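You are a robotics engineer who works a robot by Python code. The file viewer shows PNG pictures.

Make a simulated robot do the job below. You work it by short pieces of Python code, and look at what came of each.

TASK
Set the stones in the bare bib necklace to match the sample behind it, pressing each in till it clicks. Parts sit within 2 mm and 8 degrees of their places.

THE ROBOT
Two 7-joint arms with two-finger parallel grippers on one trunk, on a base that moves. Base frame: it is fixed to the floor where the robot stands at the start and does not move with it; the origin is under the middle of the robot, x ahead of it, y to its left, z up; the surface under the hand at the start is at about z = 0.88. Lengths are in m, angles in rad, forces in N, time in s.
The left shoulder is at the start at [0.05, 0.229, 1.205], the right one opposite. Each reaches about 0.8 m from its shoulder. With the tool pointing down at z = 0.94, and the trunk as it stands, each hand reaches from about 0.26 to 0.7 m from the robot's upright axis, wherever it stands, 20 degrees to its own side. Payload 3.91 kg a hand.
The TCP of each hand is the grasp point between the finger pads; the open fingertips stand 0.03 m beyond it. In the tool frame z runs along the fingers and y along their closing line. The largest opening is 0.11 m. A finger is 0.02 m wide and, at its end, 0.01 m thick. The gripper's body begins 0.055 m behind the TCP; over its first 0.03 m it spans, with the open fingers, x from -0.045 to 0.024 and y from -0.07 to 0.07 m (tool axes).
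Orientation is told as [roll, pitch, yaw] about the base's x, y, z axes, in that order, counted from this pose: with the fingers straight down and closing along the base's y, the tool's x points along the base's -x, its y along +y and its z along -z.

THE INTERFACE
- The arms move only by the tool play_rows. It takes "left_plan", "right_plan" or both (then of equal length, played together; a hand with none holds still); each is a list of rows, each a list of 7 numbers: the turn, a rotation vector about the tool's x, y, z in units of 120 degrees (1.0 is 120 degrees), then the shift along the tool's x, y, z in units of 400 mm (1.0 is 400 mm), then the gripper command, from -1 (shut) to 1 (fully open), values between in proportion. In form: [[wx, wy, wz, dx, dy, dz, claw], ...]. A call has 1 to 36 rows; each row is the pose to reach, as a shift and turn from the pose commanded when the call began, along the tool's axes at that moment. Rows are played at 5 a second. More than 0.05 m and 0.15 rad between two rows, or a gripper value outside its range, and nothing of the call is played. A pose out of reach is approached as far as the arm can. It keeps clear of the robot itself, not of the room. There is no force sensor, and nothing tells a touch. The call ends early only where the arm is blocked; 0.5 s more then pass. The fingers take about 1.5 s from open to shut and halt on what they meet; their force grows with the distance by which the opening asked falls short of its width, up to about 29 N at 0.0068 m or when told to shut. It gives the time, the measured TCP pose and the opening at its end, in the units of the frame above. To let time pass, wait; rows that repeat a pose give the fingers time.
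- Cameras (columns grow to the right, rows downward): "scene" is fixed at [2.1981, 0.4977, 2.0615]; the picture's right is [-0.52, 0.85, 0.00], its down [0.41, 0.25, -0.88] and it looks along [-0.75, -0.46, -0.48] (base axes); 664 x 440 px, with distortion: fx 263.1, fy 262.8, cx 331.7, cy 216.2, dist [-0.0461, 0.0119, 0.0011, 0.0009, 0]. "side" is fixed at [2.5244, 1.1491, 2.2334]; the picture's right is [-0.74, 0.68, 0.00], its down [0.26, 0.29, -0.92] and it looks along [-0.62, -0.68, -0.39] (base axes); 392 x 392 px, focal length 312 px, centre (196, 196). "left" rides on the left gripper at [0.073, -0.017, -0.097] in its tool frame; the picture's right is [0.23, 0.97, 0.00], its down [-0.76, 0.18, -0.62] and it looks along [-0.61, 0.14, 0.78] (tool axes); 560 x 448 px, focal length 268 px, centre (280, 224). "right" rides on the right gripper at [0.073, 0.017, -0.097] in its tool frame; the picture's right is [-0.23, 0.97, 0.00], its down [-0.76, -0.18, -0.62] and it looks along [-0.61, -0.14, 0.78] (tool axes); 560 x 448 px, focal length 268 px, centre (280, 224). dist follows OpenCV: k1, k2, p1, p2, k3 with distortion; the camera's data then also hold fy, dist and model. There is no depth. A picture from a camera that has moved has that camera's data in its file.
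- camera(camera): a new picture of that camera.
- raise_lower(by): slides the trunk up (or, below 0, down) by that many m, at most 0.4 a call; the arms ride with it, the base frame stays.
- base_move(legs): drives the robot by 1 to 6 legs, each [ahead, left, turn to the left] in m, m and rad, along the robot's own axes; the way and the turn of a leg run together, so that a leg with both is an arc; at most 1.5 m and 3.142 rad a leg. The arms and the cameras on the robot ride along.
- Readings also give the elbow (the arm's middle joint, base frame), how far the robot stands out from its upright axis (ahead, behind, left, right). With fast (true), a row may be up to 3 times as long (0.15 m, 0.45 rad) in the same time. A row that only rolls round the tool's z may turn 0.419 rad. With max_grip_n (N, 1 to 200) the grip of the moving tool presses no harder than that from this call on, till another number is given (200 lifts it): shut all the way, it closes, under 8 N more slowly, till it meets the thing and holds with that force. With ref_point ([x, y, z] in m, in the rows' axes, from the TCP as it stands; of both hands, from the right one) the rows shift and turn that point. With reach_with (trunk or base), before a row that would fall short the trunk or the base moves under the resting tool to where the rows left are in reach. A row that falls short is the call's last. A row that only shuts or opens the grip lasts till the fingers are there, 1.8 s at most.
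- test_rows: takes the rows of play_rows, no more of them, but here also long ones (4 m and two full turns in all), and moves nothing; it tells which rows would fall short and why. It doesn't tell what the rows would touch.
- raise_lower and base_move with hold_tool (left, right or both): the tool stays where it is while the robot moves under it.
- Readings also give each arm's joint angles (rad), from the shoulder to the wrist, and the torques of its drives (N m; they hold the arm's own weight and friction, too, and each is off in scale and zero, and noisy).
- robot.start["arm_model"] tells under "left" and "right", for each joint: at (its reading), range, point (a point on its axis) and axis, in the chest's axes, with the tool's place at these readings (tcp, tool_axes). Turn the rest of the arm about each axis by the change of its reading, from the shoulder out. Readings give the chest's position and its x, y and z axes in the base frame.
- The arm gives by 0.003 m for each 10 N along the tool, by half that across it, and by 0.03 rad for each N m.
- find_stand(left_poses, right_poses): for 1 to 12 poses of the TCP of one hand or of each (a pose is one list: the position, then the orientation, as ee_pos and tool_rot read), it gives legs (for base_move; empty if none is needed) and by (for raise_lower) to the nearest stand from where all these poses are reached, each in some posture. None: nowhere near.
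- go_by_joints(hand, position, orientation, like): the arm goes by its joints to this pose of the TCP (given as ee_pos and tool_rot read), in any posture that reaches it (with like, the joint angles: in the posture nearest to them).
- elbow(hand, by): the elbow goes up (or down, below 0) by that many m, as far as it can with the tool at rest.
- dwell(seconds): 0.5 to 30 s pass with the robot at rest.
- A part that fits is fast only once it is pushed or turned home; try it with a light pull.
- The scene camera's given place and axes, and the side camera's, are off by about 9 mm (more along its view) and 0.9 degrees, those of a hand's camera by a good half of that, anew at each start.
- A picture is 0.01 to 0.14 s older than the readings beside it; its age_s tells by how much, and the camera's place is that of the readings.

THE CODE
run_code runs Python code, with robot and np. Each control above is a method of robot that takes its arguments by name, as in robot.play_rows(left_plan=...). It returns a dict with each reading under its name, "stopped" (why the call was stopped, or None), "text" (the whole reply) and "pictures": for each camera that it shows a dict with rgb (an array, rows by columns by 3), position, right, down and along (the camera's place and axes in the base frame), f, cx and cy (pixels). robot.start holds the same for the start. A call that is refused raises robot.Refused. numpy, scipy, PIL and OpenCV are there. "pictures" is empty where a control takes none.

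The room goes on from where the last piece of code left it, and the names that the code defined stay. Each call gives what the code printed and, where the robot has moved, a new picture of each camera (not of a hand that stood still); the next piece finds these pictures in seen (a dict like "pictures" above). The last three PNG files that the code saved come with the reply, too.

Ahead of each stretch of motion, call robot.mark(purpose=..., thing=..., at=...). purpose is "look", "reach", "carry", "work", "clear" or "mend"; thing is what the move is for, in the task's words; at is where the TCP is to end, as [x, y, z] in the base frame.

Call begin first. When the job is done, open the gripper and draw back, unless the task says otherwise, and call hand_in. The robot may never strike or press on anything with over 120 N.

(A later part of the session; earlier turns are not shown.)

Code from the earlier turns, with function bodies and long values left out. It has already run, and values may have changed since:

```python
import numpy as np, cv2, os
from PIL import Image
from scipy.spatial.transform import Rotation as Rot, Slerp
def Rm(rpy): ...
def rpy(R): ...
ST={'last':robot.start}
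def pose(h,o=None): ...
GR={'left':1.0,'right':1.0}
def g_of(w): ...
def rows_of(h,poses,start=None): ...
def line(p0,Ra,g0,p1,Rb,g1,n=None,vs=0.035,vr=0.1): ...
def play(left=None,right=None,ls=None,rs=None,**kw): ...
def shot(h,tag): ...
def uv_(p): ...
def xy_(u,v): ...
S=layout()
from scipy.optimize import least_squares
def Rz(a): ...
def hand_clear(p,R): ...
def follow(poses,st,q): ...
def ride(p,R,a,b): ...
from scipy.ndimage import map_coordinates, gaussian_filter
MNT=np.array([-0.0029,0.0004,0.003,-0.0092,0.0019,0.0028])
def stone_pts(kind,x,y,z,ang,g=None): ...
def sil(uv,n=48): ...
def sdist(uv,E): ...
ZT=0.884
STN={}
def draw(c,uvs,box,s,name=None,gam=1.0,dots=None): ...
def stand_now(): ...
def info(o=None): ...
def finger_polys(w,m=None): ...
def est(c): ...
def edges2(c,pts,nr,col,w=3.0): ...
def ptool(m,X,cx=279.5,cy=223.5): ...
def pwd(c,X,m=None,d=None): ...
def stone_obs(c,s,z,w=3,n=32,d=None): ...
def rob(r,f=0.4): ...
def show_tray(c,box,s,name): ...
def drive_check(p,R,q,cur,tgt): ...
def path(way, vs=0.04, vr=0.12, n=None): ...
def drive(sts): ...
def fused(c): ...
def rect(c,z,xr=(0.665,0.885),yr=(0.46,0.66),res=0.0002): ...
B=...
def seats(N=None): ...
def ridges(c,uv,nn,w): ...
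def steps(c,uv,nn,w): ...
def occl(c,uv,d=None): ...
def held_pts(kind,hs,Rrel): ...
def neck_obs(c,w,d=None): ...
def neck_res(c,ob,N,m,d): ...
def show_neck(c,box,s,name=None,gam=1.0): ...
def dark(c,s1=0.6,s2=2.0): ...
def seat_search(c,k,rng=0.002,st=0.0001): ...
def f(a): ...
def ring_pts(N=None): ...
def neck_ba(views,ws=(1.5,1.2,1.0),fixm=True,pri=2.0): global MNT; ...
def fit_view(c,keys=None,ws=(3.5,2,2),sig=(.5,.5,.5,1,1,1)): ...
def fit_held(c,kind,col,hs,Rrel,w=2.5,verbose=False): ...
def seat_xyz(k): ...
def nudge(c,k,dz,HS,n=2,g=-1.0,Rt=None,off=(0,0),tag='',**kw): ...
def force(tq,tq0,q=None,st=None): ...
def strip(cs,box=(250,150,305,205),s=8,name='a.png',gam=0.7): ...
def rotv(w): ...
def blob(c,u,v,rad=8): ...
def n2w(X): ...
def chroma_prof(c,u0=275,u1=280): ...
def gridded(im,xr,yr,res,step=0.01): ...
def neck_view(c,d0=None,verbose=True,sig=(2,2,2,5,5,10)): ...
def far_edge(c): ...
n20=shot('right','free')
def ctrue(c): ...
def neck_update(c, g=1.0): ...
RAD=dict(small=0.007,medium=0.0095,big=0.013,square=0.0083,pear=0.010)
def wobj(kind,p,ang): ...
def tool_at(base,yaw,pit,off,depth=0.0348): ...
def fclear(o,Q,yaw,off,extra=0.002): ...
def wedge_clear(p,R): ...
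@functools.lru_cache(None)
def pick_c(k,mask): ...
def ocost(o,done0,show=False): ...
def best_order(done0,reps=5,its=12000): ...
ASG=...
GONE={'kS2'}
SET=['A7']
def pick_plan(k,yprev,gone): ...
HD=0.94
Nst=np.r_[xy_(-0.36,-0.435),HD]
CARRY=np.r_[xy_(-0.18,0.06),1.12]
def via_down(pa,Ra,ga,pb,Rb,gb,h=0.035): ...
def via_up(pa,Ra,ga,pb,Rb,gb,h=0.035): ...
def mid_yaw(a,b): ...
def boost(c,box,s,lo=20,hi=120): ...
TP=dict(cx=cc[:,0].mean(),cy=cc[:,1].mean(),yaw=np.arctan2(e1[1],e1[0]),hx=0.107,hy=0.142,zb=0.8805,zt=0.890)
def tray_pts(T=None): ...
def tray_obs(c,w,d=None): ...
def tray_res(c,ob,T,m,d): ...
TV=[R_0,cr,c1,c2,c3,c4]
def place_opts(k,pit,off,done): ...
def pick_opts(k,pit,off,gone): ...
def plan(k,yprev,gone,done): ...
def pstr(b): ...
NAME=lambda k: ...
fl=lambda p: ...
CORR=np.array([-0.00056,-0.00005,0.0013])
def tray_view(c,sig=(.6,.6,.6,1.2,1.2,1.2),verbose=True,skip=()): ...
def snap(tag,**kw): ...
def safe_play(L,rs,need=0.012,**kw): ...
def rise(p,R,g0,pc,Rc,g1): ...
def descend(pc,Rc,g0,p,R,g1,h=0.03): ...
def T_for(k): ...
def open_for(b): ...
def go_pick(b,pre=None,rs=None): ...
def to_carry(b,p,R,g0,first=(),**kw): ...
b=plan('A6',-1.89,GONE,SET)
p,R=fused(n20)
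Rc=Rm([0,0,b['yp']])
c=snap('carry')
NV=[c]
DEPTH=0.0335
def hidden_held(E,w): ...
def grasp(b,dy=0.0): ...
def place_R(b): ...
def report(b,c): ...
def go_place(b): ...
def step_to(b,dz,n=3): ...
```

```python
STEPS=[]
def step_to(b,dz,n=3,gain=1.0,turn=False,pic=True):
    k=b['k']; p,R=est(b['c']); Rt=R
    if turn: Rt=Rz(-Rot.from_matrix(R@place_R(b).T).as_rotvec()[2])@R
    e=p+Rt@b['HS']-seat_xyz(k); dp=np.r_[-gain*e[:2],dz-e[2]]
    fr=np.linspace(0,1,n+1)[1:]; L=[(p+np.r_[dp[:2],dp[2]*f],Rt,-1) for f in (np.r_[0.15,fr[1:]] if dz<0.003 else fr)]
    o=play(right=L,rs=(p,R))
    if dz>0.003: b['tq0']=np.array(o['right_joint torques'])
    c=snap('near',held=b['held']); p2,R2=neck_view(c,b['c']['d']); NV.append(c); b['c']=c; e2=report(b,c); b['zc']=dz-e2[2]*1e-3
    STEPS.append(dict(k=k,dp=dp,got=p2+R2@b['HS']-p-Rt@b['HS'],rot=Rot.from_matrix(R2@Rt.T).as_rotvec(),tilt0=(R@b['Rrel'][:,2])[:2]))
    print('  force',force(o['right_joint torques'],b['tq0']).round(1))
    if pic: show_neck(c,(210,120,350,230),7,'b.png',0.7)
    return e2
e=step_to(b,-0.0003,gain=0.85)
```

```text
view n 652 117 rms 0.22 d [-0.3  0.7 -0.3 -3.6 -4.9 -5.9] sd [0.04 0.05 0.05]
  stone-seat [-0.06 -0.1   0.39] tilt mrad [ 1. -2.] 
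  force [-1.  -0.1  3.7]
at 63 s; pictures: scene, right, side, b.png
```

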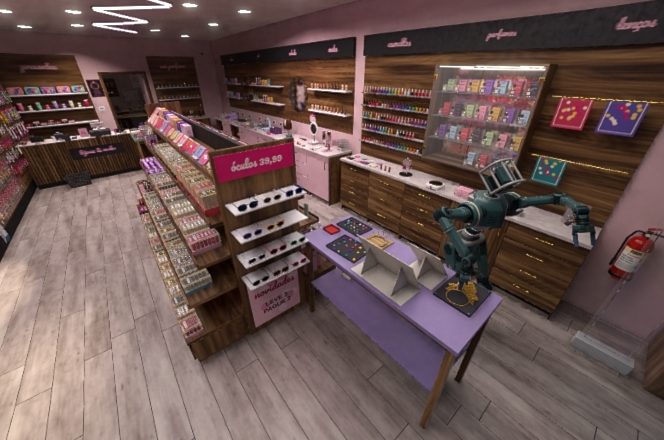

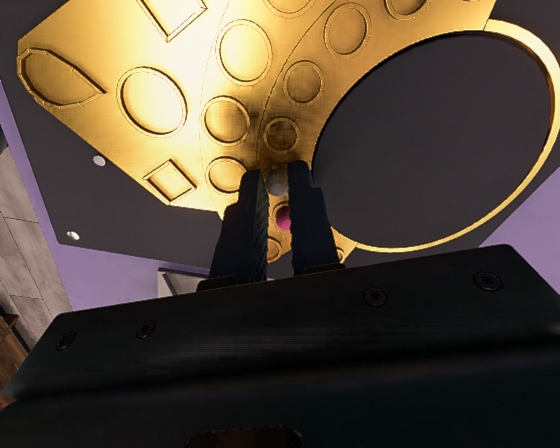

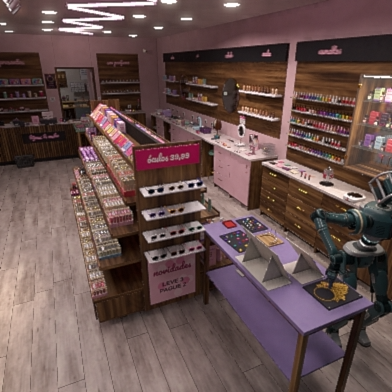

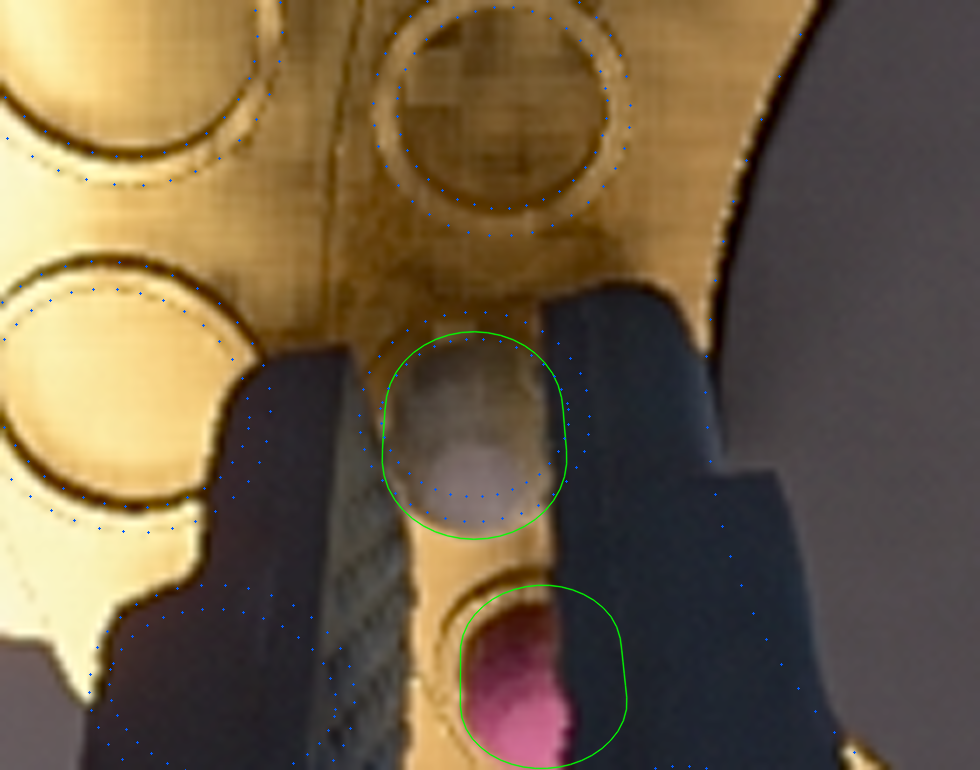

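```python
def stone_shift(b,c0,c1):
    uv=ptool(MNT,b['held']); pts,_=sil(uv); cen=pts.mean(0); y0,y1=cen[1]-2,pts[:,1].max()+1.5
    U,V=np.meshgrid(np.arange(cen[0]-6,cen[0]+3.1,0.5),np.arange(y0,y1,0.5))
    def g(c,dv):
        F=np.stack([map_coordinates(c['rgb'][...,k].astype(float),[V+dv,U],order=1) for k in range(3)],-1); F=np.log(F+25); F-=F.mean((0,1)); return F.ravel()/np.linalg.norm(F)
    a=g(c0,0); ds=np.arange(-4,4.01,0.1); sc=[a@g(c1,d) for d in ds]; return ds[np.argmax(sc)],max(sc)
def press(b,over=0.010):
    k=b['k']; p,R=est(b['c']); zc=b['zc']; robot.mark(purpose='work',thing=NAME(k),at=fl(p)); c0=b['c']
    zs=[-over*0.45,-over*0.85,-over,-over,-over*0.55,-0.0016]
    o=play(right=[(p+[0,0,z-zc],R,-1) for z in zs],rs=(p,R),max_grip_n=200)
    c=snap('eased',held=b['held']); p1,R=neck_view(c,c0['d'],verbose=False); NV.append(c); e1=report(b,c); s1=stone_shift(b,c0,c); f1=force(o['right_joint torques'],b['tq0'])
    left=-0.0016-(p1[2]-p[2]); print('  slip px %.1f (%.2f)'%s1,'force',f1.round(1),'still over %.1f'%(-left*1e3)); b['ce']=c; b['e_in']=e1
    o=play(right=[(p1+[0,0,z],R,-1) for z in(0.0003,-left,-left+0.0015,-left+0.003)],rs=(p1,R),max_grip_n=2)
    c2_=snap('pull',held=b['held']); neck_view(c2_,c['d'],verbose=False,sig=(4,4,4,30,30,15)); e2=report(b,c2_); s2=stone_shift(b,c,c2_); b['c']=c2_
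    rise_=e2[2]-e1[2]+s2[0]/0.95; dt=(c2_['d']-c['d'])[3:]*1e3
    print('  PULL: stone rose against necklace %.2f mm; slip px %.1f (%.2f)'%(rise_,*s2),'necklace tilt',dt.round(0),'force',force(o['right_joint torques'],b['tq0']).round(1),'w',o['right_grip_width'])
    Image.fromarray(np.hstack([draw(x,[],(240,145,320,225),6,None,0.6) for x in(c0,c,c2_)])).save('b.png')
    b['ok']=abs(rise_)<0.7 and e1[2]+s1[0]/0.95<1.3; return b['ok']
print(press(b))
```

```text
stone-seat [ 0.11 -0.   -0.04] tilt mrad [ 0. -2.] 
  slip px 0.8 (0.99) force [0.7 1.1 0.4] still over 1.2
  stone-seat [-0.03 -0.01  0.03] tilt mrad [ 3. -8.] 
  PULL: stone rose against necklace -0.04 mm; slip px -0.1 (0.99) necklace tilt [ 5.  2. -1.] force [ 0.3  1.6 -4.2] w 0.0136
True
at 66 s; pictures: scene, side, b.png
```

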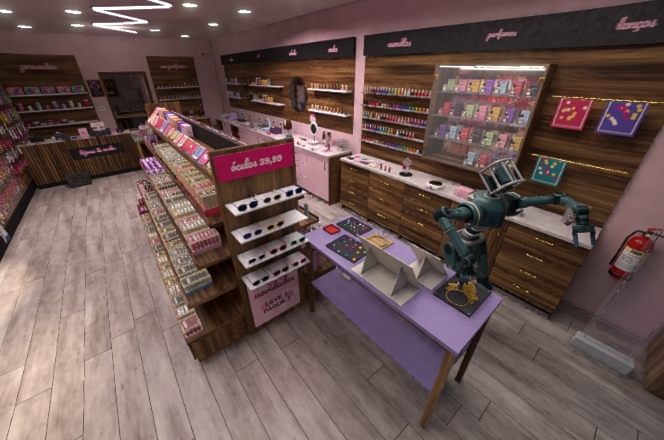

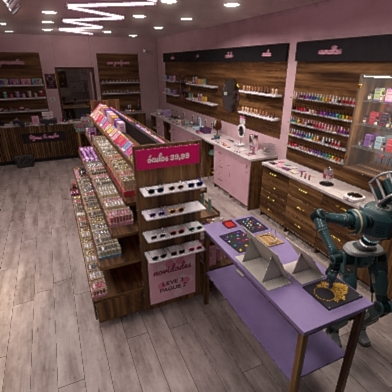

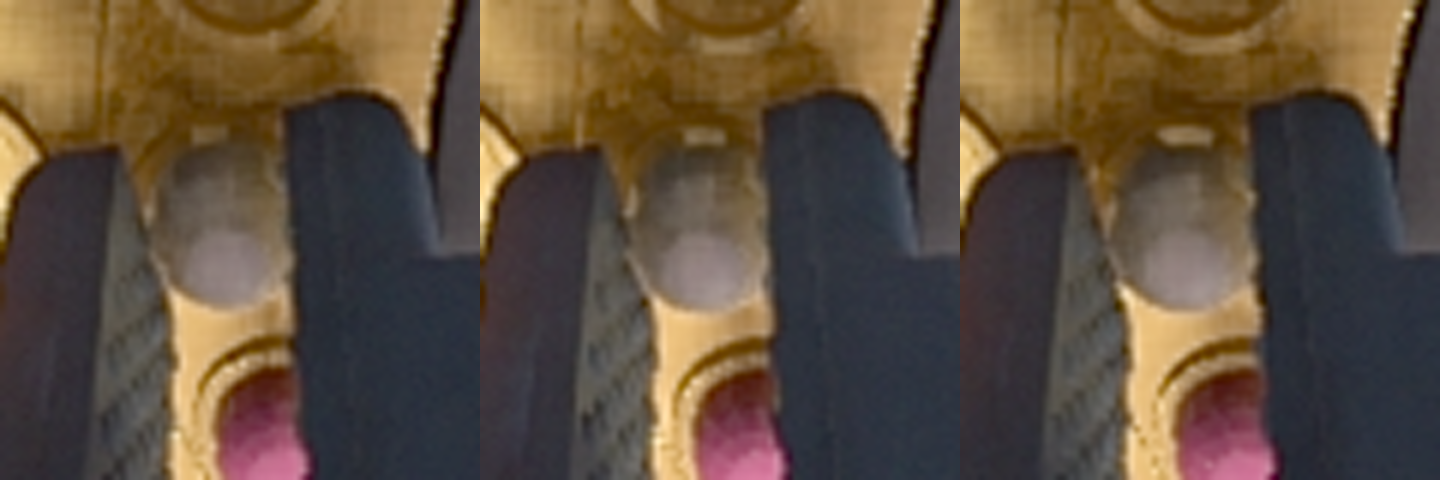

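```python
DONE={}
def next_stone(b,k2,b2=None):
    assert b['ok']; k=b['k']; SET.append(k); DONE[k]=b
    p,R=fused(b['c']); neck_update(b['ce'],0.6); gr=g_of(2*RAD[S[k]['kind']]+0.0035)
    b2=b2 or plan(k2,b['y'],GONE,SET); print(pstr(b2))
    robot.mark(purpose='clear',thing=NAME(k),at=fl(CARRY))
    to_carry(b2,p,R,gr,first=[(p,R,gr)])
    c=snap('carry'); NV.append(c); neck_view(c); Image.fromarray(cv2.resize(rect(c,0.9,(0.665,0.885),(0.45,0.68),0.0003),None,fx=1,fy=1)).save('c.png')
    go_pick(b2); return b2
b=next_stone(b,'A5'); grasp(b)
```

```text
necklace shift mm [ 1.4 -0.1] yaw mrad 14.3 tip [ 0.6 -2.5]
A5 pS pit 0.00 off 0.0 | pick yaw -104 finger 8.4 stand 194 seen 6 | place yaw -102 finger 8.5 stand 88
  view n 28 91 rms 0.18 d [-0.7 -2.1 -0.5 -1.6 -0.7 12.8] sd [0.78 0.88 1.07]
t 75.8 tcp [0.7885, -0.3696, 0.929] rot [-0.003, 0.001, -1.809] w 0.0238 q [0.176, 1.73, -0.77, 1.124, -1.136, 1.129, -1.009] elb [0.5188, -0.4404, 1.2403] sw 56 st [ 0.053 -0.173  0.946] zc 1.2038
  tray view ['pM1', 'wS2', 'pS', 'tS1', 'tM2', 'rS', 'big'] 26 rms 0.40 d [-2.1 -0.1 -0.2  0.1  0.1  0.1] sd [0.09 0.08 0.16]
  stone in tool [ 1.2   2.37 46.28] wanted [ 0.   0.  46.5]
  local [-0.16  0.24]
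  tray view ['pM1', 'wS2', 'tS1', 'tM2', 'rS', 'big'] 24 rms 0.39 d [-1.   0.4  0.6  0.3  0.4  0.9] sd [0.07 0.07 0.14]
  width 0.0127 by map [-1.060e+00 -1.000e-02  3.338e+01]
  by outline [-0.9  -0.2  33.38] 17
at 78 s; pictures: scene, right, left, side, c.png, a.png, b.png
```

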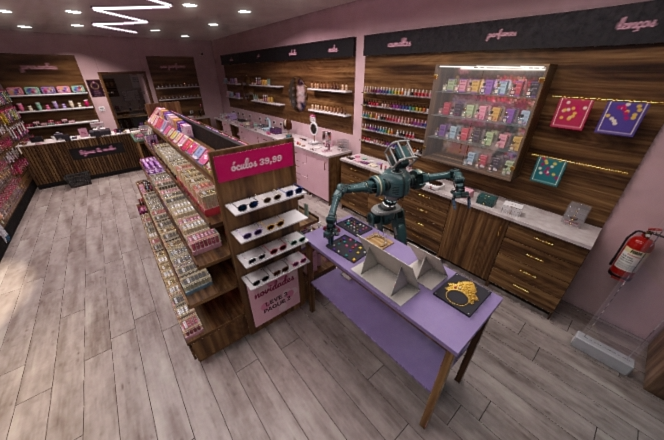

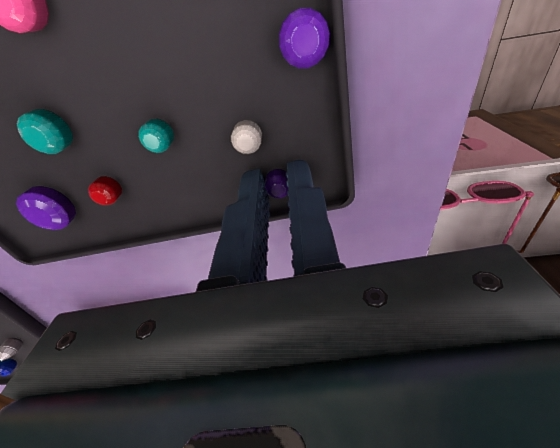

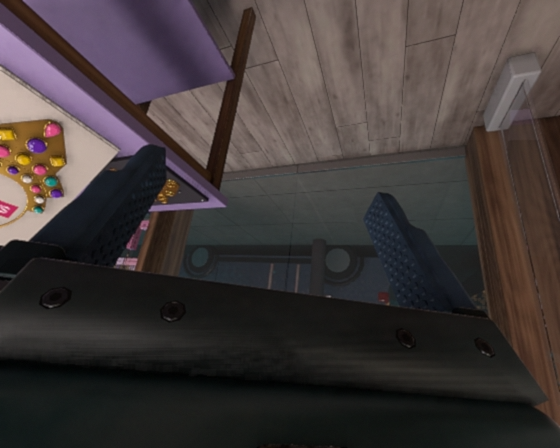

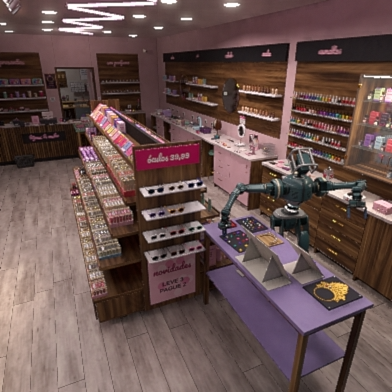

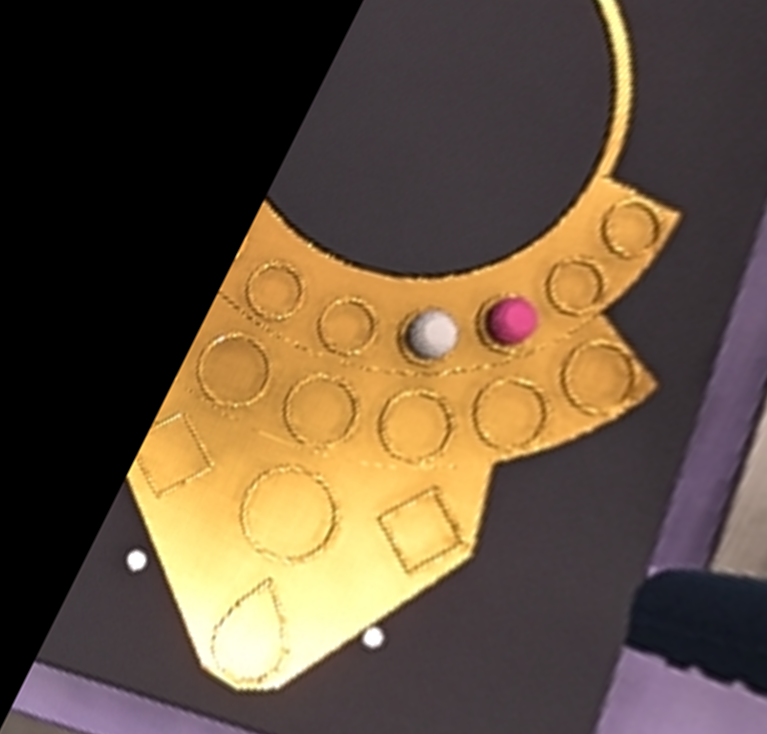

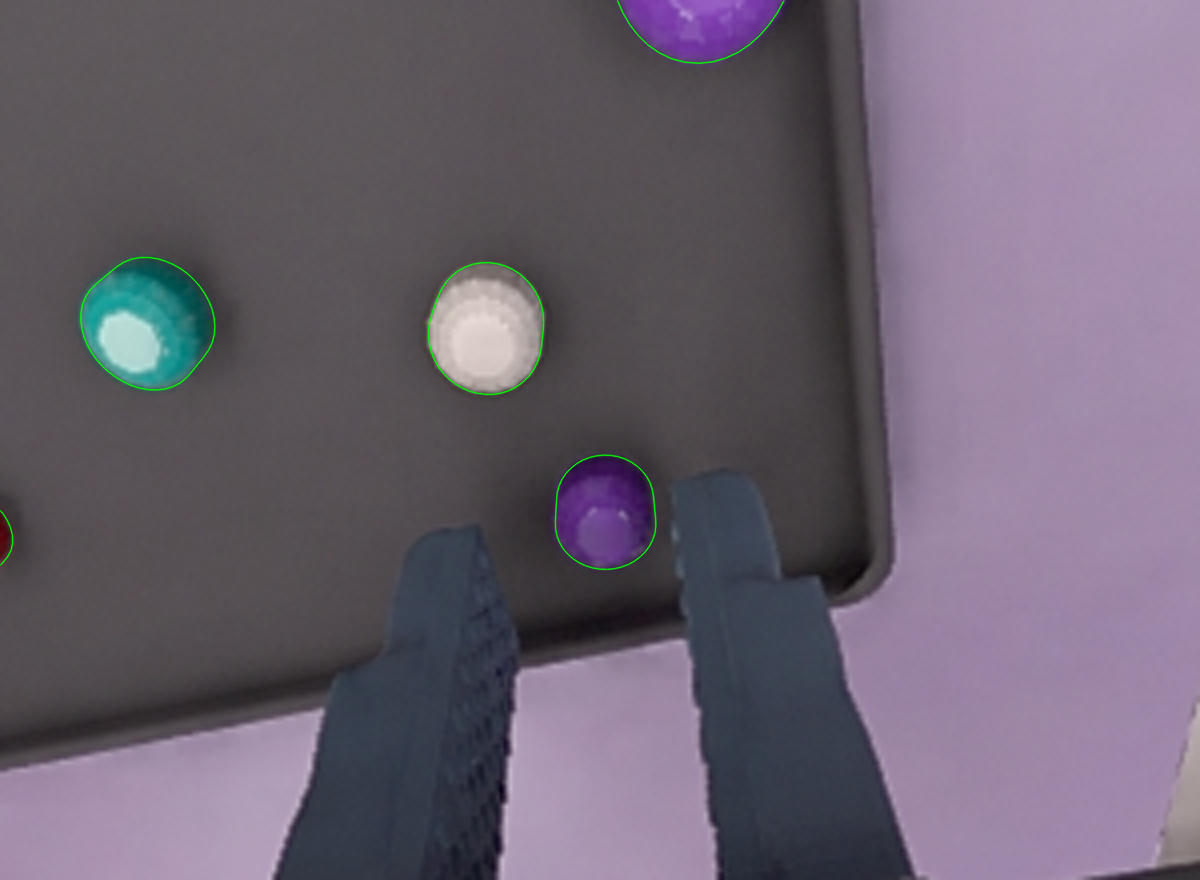

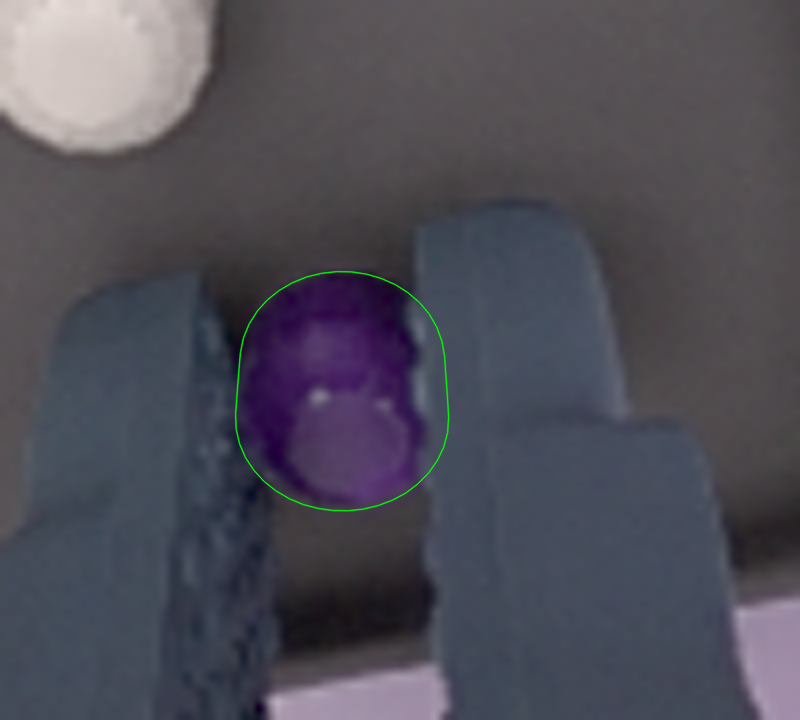

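```python
def T_for(k):
    s_=STN[ASG[k]]; u,v=uv_([s_['x'],s_['y']]); ua=float(np.clip(u-0.06,-1.06,-0.97)); du=abs(u-(ua-0.02))
    return np.r_[xy_(ua,float(np.clip(v-0.233-np.sqrt(0.48**2-du**2),-0.435,-0.318))),HD]
def go_place(b):
    k=b['k']; p,R=est(b['cg']); Rt=place_R(b); cur=stand_now(); yp=b['yp']
    pt=seat_xyz(k)-Rt@b['HS']; robot.mark(purpose='carry',thing=NAME(k),at=fl(pt))
    Rc=Rm([0,b['pit'],mid_yaw(yp,b['y'])-(HD-cur[2])]); pc,_=ride(CARRY,Rc,Nst,cur)
    L=rise(p,R,-1,pc,Rc,-1); o=safe_play(L,(p,R)); w0=o['right_grip_width']
    assert w0>2*RAD[S[k]['kind']]-0.003,'lost'
    p,R=fused(snap('pre')); chk=drive_check(p,R,np.array(o['right_joint angles']),stand_now(),Nst)
    if chk[0]<0.035 or chk[2]>-0.305: raise RuntimeError('drive %s'%(chk,))
    drive([Nst]); c=snap('N',held=b['held']); NV.append(c); p,R=fused(c)
    o=safe_play(descend(p,R,-1,pt+[0,0,0.007 if b['f']>0.005 else 0.011],Rt,-1,0.025),(p,R)); info(); b['tq0']=np.array(o['right_joint torques'])
    c=snap('hover',held=b['held']); neck_view(c); NV.append(c); b['c']=c; e=report(b,c)
    show_neck(c,(130,40,430,260),4,'a.png',0.8); return e
e=go_place(b)
if np.hypot(*e[:2])>1.5: e=step_to(b,0.0042,gain=0.85)
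e=step_to(b,-0.0003,gain=0.85)
```

```text
t 86.9 tcp [0.7893, 0.5784, 0.936] rot [-0.002, 0.007, -1.784] w 0.0127 q [-0.487, 2.004, -0.108, 1.798, -1.26, 0.897, -0.209] elb [0.673, 0.3672, 1.3072] sw 50 st [0.187 0.564 0.944] zc 1.2048
  view n 661 126 rms 0.22 d [ 0.5  0.3  1.1 -2.9 -2.7 -4. ] sd [0.05 0.05 0.05]
  stone-seat [1.03 1.07 7.13] tilt mrad [-3.  3.] 
  view n 654 111 rms 0.23 d [ 1.2 -0.4 -1.6 -4.2 -2.5 -2.7] sd [0.04 0.04 0.05]
  stone-seat [0.08 0.19 0.94] tilt mrad [-5.  4.] 
  force [-0.4 -1.3  3.9]
at 88 s; pictures: scene, right, left, side, a.png, b.png
```

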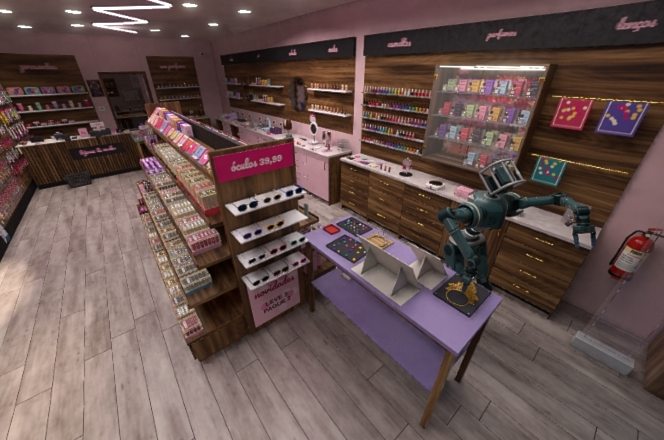

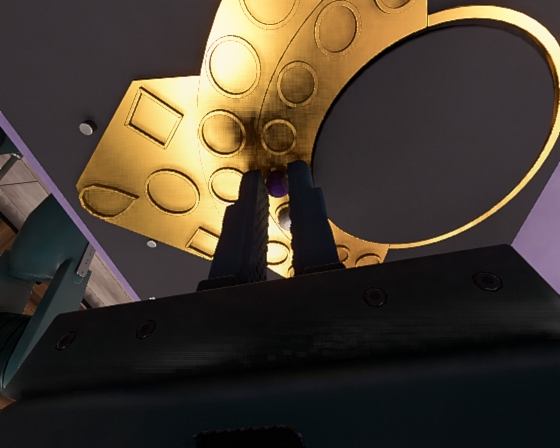

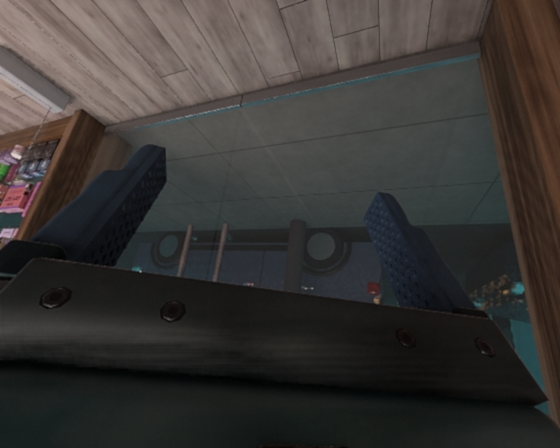

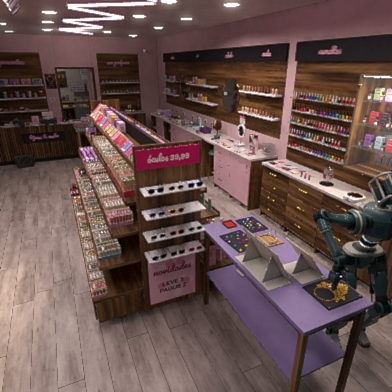

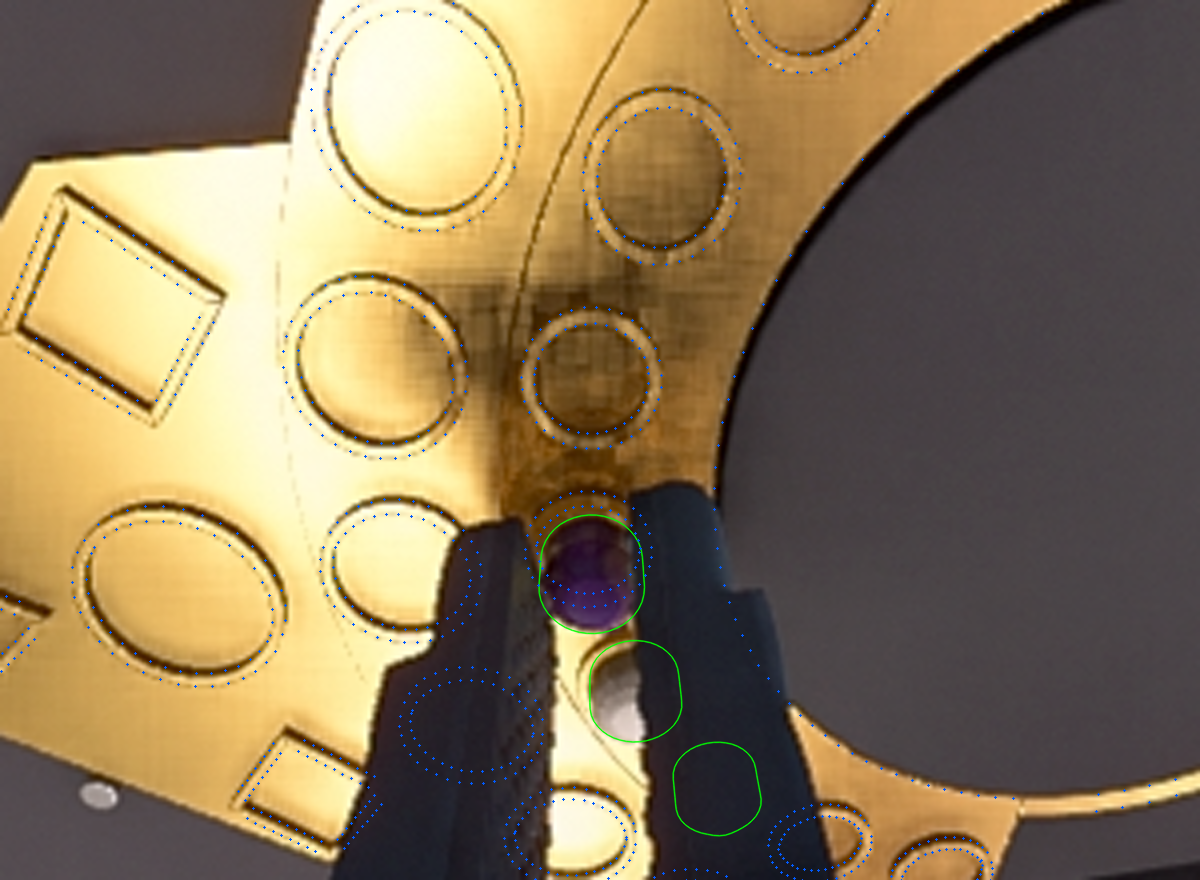

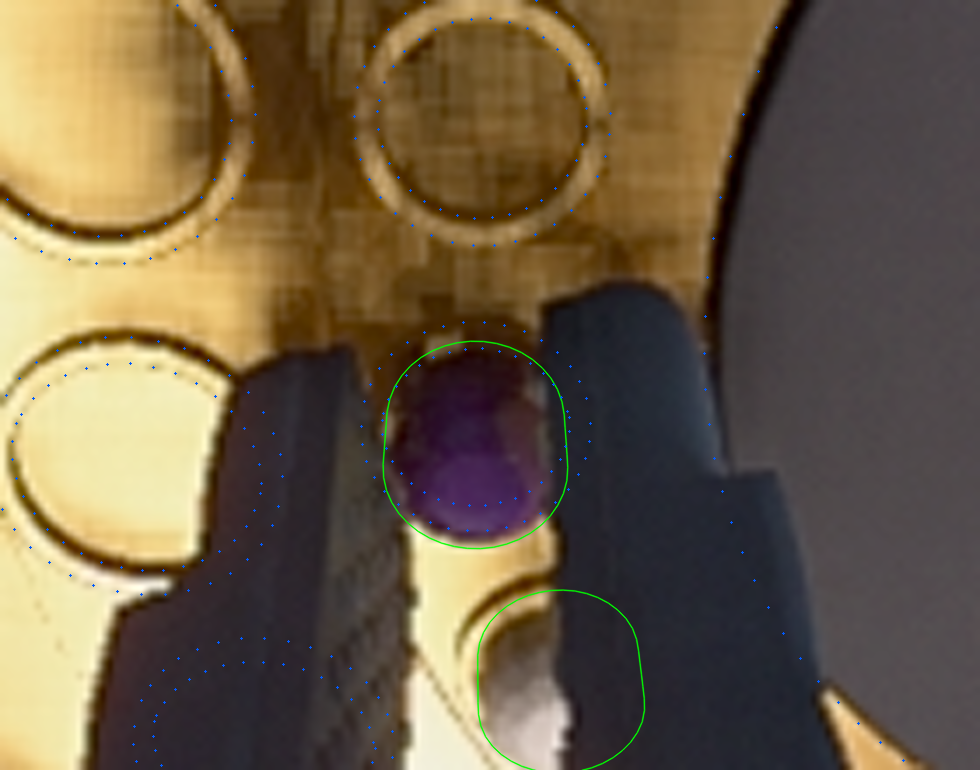

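```python
press(b); print(b['ok'])
```

```text
stone-seat [0.15 0.26 0.62] tilt mrad [-4.  6.] 
  slip px 0.4 (0.99) force [-0.7 -2.6  7. ] still over 1.3
  stone-seat [0.07 0.25 0.62] tilt mrad [-2.  7.] 
  PULL: stone rose against necklace -0.00 mm; slip px 0.0 (1.00) necklace tilt [-2.  4. -1.] force [-0.7  0.3 -2. ] w 0.0135
True
at 90 s; pictures: scene, side, b.png
```

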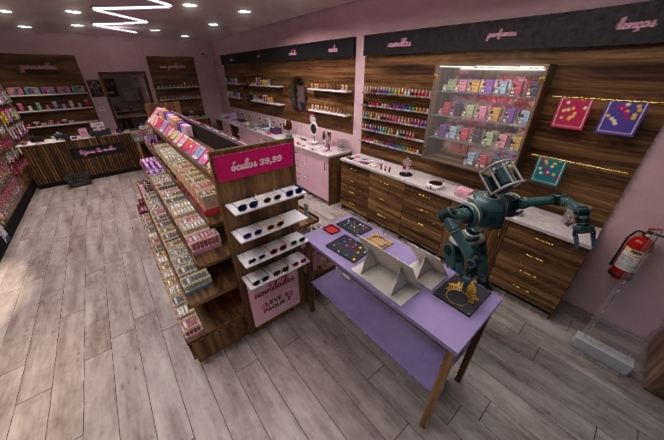

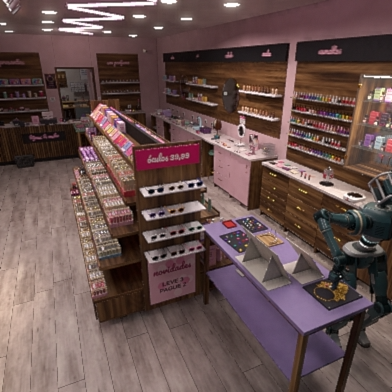

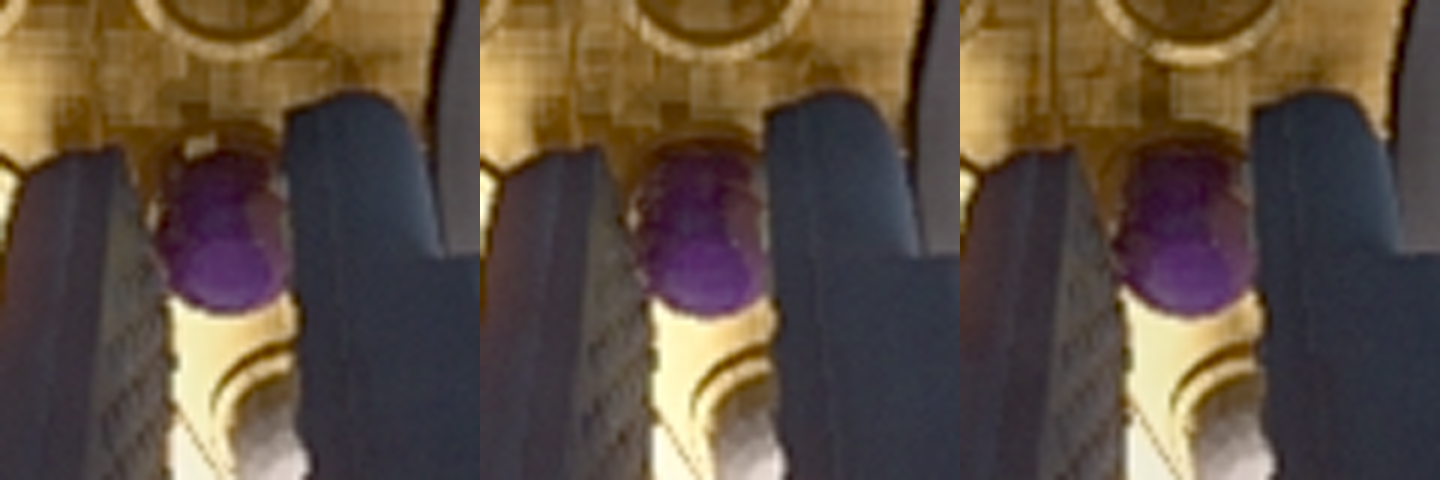

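```python
def press(b,over=0.010,pull=0.0035):
    k=b['k']; p,R=est(b['c']); zc=b['zc']; robot.mark(purpose='work',thing=NAME(k),at=fl(p)); c0=b['c']
    zs=[-over*0.45,-over*0.85,-over,-over,-over*0.55,-0.0014]
    o=play(right=[(p+[0,0,z-zc],R,-1) for z in zs],rs=(p,R),max_grip_n=200)
    c=snap('eased',held=b['held']); p1,R=neck_view(c,c0['d'],verbose=False); NV.append(c); e1=report(b,c); s1=stone_shift(b,c0,c); f1=force(o['right_joint torques'],b['tq0'])
    left=-0.0014-(p1[2]-p[2]); print('  slip px %.1f (%.2f)'%s1,'force',f1.round(1),'still over %.1f'%(-left*1e3)); b['ce']=c; b['e_in']=e1
    o=play(right=[(p1+[0,0,z],R,-1) for z in(0.0003,-left,-left+pull/2,-left+pull)],rs=(p1,R),max_grip_n=2)
    c2_=snap('pull',held=b['held']); neck_view(c2_,c['d'],verbose=False,sig=(4,4,4,30,30,15)); e2=report(b,c2_); s2=stone_shift(b,c,c2_); b['c']=c2_
    rise_=e2[2]-e1[2]+s2[0]/0.95; dt=(c2_['d']-c['d'])[3:]*1e3
    print('  PULL: stone rose against necklace %.2f mm; slip px %.1f (%.2f)'%(rise_,*s2),'necklace tilt',dt.round(0),'force',force(o['right_joint torques'],b['tq0']).round(1),'w',o['right_grip_width'])
    b['strip']=[c0,c,c2_]; b['ok']=abs(rise_)<0.6 and e1[2]+s1[0]/0.95<1.8; print('  holds' if b['ok'] else '  DOES NOT HOLD'); return b['ok']
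def summary(b):
    for f in('a.png','b.png','c.png'):
        if os.path.exists(f): os.remove(f)
    box=(232,140,328,224); cs=[b.get('cg')]+b.get('strip',[b['c']])
    row=np.hstack([draw(x,[],box,3,None,0.6) for x in cs if x is not None])
    Image.fromarray(row).save('s.png')
def set_stone(b):
    e=go_place(b); rot=S[b['k']]['kind'] in('square','pear')
    if np.hypot(*e[:2])>1.5 or e[2]>9.5 or rot: e=step_to(b,0.0045,gain=0.85,turn=rot,pic=False)
    e=step_to(b,-0.0003,gain=0.85,pic=False)
    if e[2]<1.7 and np.hypot(*e[:2])<0.7: press(b)
    else: b['ok']=False; print('  NOT IN THE SEAT')
def cycle(b,k2,b2=None):
    global B
    B=b2=next_stone(b,k2,b2); grasp(b2); set_stone(b2); summary(b2); return b2
b=cycle(b,'A4')
```

```text
necklace shift mm [1.3 0.4] yaw mrad 14.9 tip [ 0.5 -2.2]
A4 wS2 pit 0.00 off 0.0 | pick yaw -111 finger 14.9 stand 169 seen 7 | place yaw -111 finger 8.0 stand 109
  view n 30 80 rms 0.22 d [ 0.2 -2.7 -2.1 -2.1 -0.  14.4] sd [0.82 0.9  1.05]
t 100.0 tcp [0.7867, -0.3394, 0.9317] rot [-0.004, -0.001, -1.943] w 0.0243 q [0.157, 1.738, -0.744, 1.162, -1.148, 1.126, -0.838] elb [0.5248, -0.4221, 1.2445] sw 56 st [ 0.055 -0.151  0.944] zc 1.2036
  tray view ['pM1', 'wS2', 'tS1', 'kM1', 'tM2', 'rS', 'big'] 29 rms 0.35 d [-1.4  0.4  0.6  0.   0.3  0.8] sd [0.09 0.09 0.14]
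  stone in tool [ 1.21  1.65 47.41] wanted [ 0.   0.  46.5]
  local [0.02 0.17]
  tray view ['pM1', 'tS1', 'kM1', 'tM2', 'rS', 'big'] 19 rms 0.38 d [-1.   1.4  0.  -0.1  0.4  0.1] sd [0.09 0.08 0.13]
  width 0.0128 by map [ 0.21 -0.41 32.95]
  by outline [ 0.16 -0.2  32.95] 23
t 111.1 tcp [0.8015, 0.5986, 0.9358] rot [-0.002, -0.003, -1.935] w 0.0128 q [-0.667, 2.08, 0.03, 1.682, -1.148, 0.883, -0.119] elb [0.6731, 0.4008, 1.3098] sw 46 st [0.178 0.563 0.942] zc 1.2023
  view n 511 119 rms 0.22 d [ 0.8  0.3  0.2 -4.6 -0.2  1.7] sd [0.06 0.05 0.06]
  stone-seat [1.32 0.29 6.33] tilt mrad [5. 3.] 
  view n 522 109 rms 0.22 d [ 0.7  1.7 -1.  -3.8 -0.   0.1] sd [0.05 0.04 0.06]
  stone-seat [-0.22  0.11  1.07] tilt mrad [4. 3.] 
  force [-0.4 -0.8  3.9]
  stone-seat [-0.32  0.23  1.11] tilt mrad [3. 3.] 
  slip px 0.0 (1.00) force [ 1.1  1.6 -3. ] still over 1.4
  stone-seat [-0.27  0.16  5.13] tilt mrad [2. 3.] 
  PULL: stone rose against necklace 2.86 mm; slip px -1.1 (0.90) necklace tilt [-2.  0. -2.] force [ 0.4  1.1 -1.7] w 0.0136
  DOES NOT HOLD
at 114 s; pictures: scene, right, left, side, s.png
```

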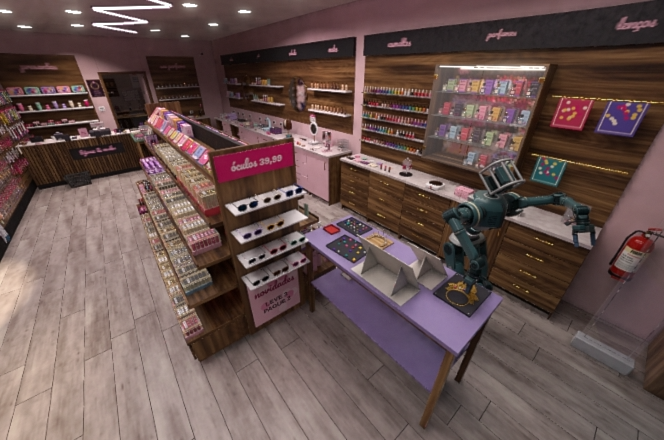

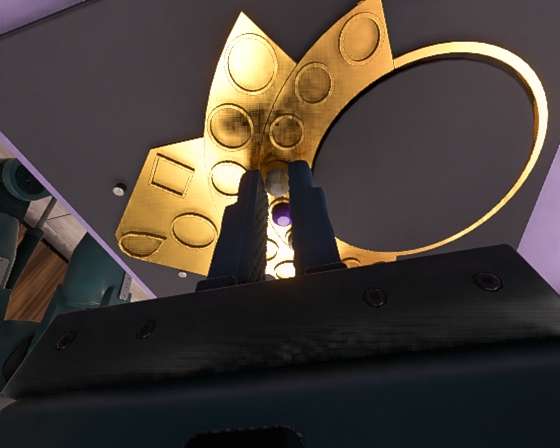

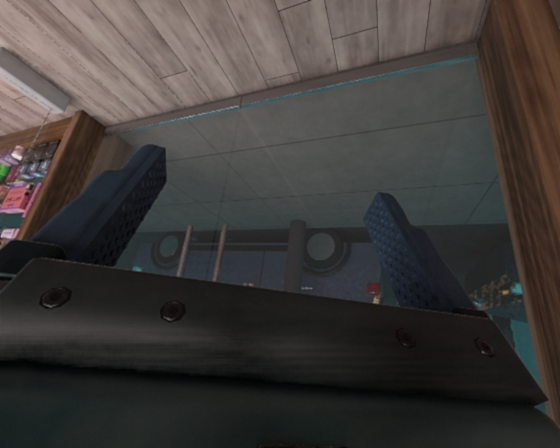

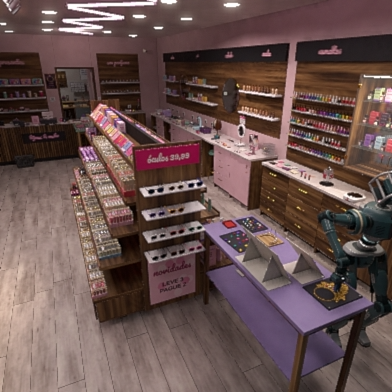

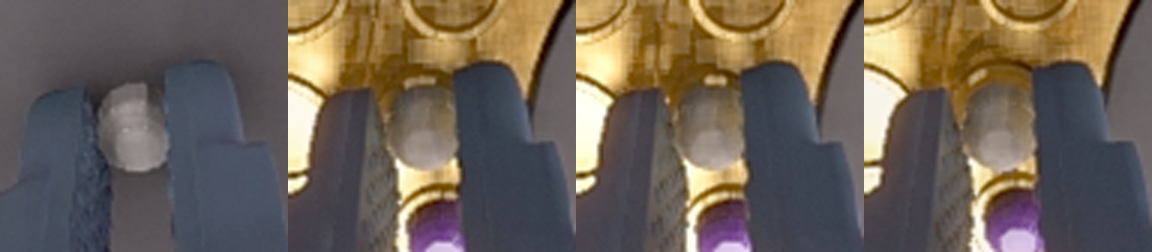

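```python
def retry(b,over=0.016):
    k=b['k']; p,R=est(b['c']); robot.mark(purpose='mend',thing=NAME(k),at=fl(seat_xyz(k)-R@b['HS']))
    e=p+R@b['HS']-seat_xyz(k); pt=p-[e[0]*0.85,e[1]*0.85,e[2]]
    o=play(right=[(p+[0,0,0.003],R,-1),(pt+[0,0,0.012],R,-1),(pt+[0,0,0.012],R,-1),(pt+[0,0,0.008],R,-1),(pt+[0,0,0.006],R,-1)],rs=(p,R),max_grip_n=20); b['tq0']=np.array(o['right_joint torques'])
    c=snap('hover',held=b['held']); neck_view(c); b['c']=c; report(b,c)
    e=step_to(b,-0.0003,gain=0.85,pic=False)
    if e[2]<1.7 and np.hypot(*e[:2])<0.7: press(b,over)
    else: b['ok']=False; print('  NOT IN THE SEAT')
    summary(b)
retry(b)
```

```text
view n 519 122 rms 0.22 d [ 0.7  0.8 -0.7 -3.7  0.4 -1.2] sd [0.06 0.05 0.06]
  stone-seat [-0.47  0.04  6.76] tilt mrad [2. 2.] 
  view n 503 108 rms 0.21 d [ 0.2 -1.  -0.9 -4.5  1.9 -0.7] sd [0.05 0.04 0.06]
  stone-seat [-0.13  0.09  1.07] tilt mrad [2. 1.] 
  force [-0.   1.7  3.1]
  stone-seat [-0.01  0.37  1.11] tilt mrad [4. 3.] 
  slip px 0.0 (0.99) force [-0.4  1.6  2.9] still over 1.4
  stone-seat [ 0.3  -0.26  3.3 ] tilt mrad [3. 1.] 
  PULL: stone rose against necklace 2.09 mm; slip px -0.1 (0.94) necklace tilt [1. 0. 2.] force [ 1.1  0.8 -1. ] w 0.0134
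  DOES NOT HOLD
at 119 s; pictures: scene, side, s.png
```

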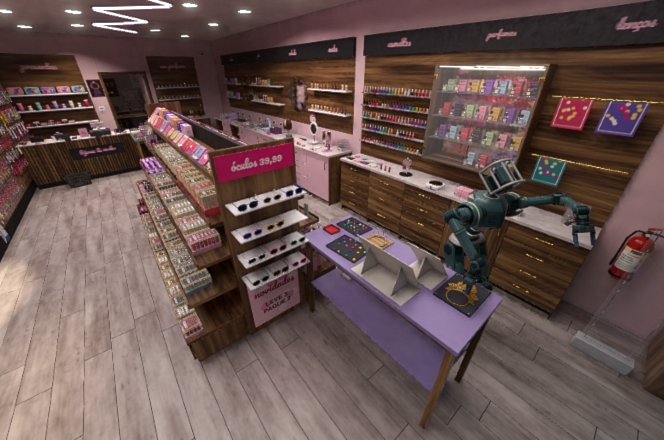

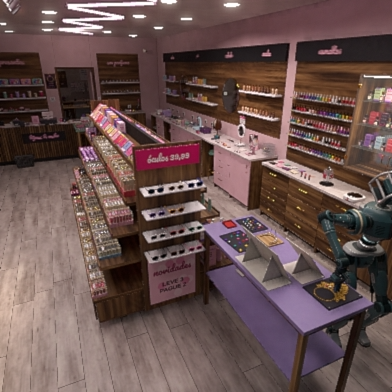

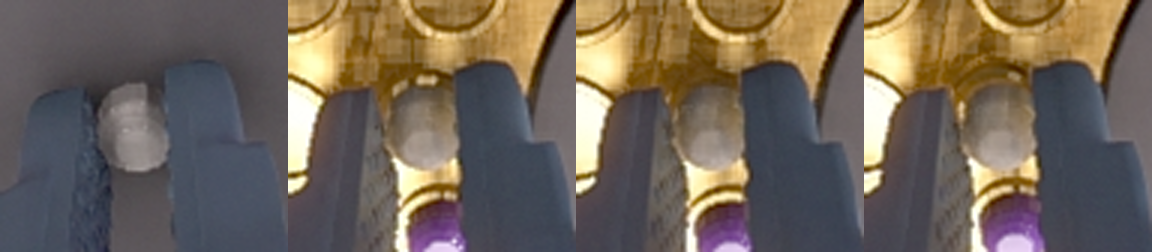

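```python
def regrip(b,up=0.0014):
    k=b['k']; robot.mark(purpose='mend',thing=NAME(k),at=fl(seat_xyz(k)+[0,0,0.0367]))
    p,R=est(b['c']); e=p+R@b['HS']-seat_xyz(k); pt=p-[e[0]*0.85,e[1]*0.85,e[2]-0.0009]; gr=g_of(2*RAD[S[k]['kind']]+0.0035); p2=pt+[0,0,up+0.0003]
    o=play(right=[(pt,R,-1),(pt,R,-1),(pt,R,gr),(p2,R,gr),(p2,R,gr)],rs=(p,R))
    c=snap('open',held=b['held']); p,R=neck_view(c); b['c']=c; e=report(b,c)
    draw(c,[sil(pwd(c,stone_pts(S[k]['kind'],*seat_xyz(k),seats()[k][1])))[0]],(235,135,335,225),6,'a.png',0.6); return e
e=regrip(b)
```

```text
view n 513 108 rms 0.23 d [ 1.1  0.  -0.6 -4.3 -0.1 -0.2] sd [0.05 0.04 0.06]
  stone-seat [ 0.16 -0.2   2.21] tilt mrad [3. 1.]
at 121 s; pictures: scene, right, side, a.png
```

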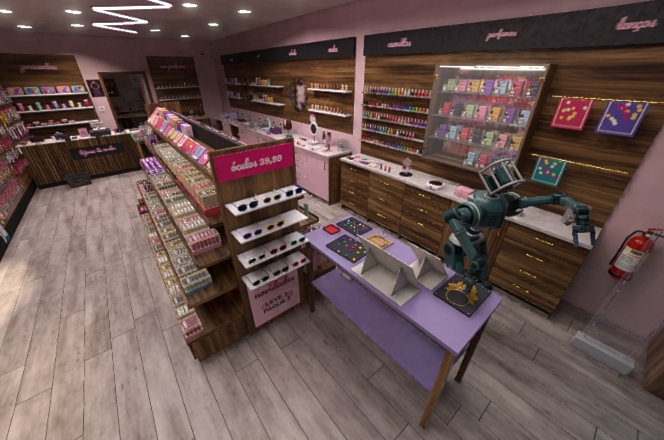

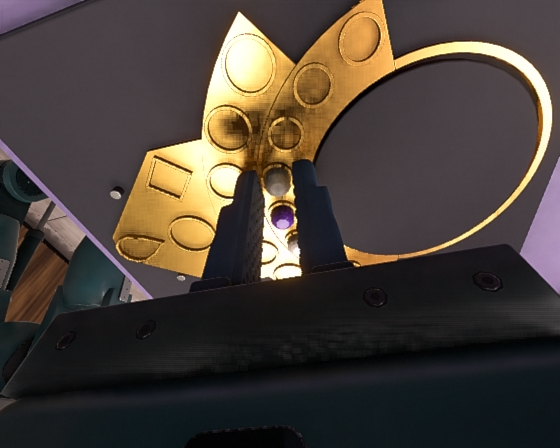

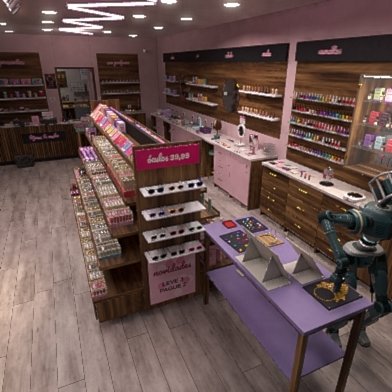

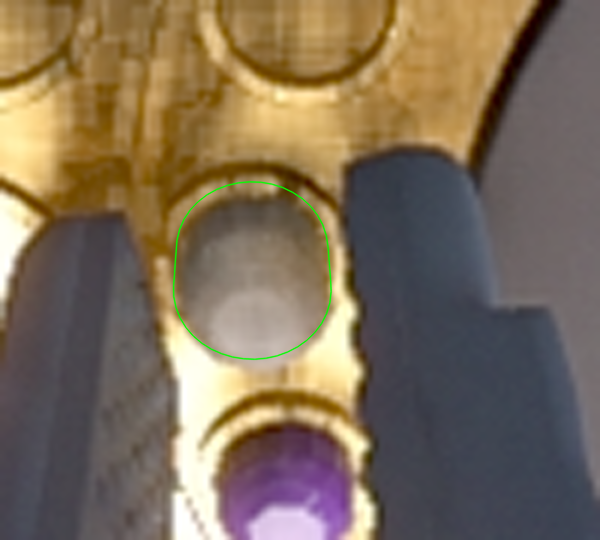

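```python
import inspect
k='A4'; p,R=est(b['c']); gr=GR['right']
robot.mark(purpose='mend',thing=NAME(k),at=fl(p+[0,0,0.0008]))
p2=p+[-0.00014,0.00017,0.0008]
o=play(right=[(p2,R,gr),(p2,R,-1)],rs=(p,R),max_grip_n=20)
c=snap('regrip',held=b['held']); p,R=neck_view(c,b['c']['d']); print('w',o['right_grip_width'])
hs=R.T@(seat_xyz(k)+[0,0,0.0011]-p); print('stone in hand',(hs*1e3).round(2))
b['held']=b['held']-b['HS']+hs; b['HS']=hs; b['c']=c; c['held']=b['held']; b['zc']=0.0; b['tq0']=np.array(o['right_joint torques'])
report(b,c)
draw(c,[sil(ptool(MNT,b['held']))[0]],(235,135,335,225),6,'a.png',0.6);
```

```text
view n 512 116 rms 0.23 d [-0.9  0.1 -0.4 -4.2  1.3  0.5] sd [0.05 0.04 0.06]
w 0.0126
stone in hand [-0.18 -0.3  36.5 ]
  stone-seat [0.  0.  1.1] tilt mrad [4. 1.]
at 122 s; pictures: scene, right, side, a.png
```

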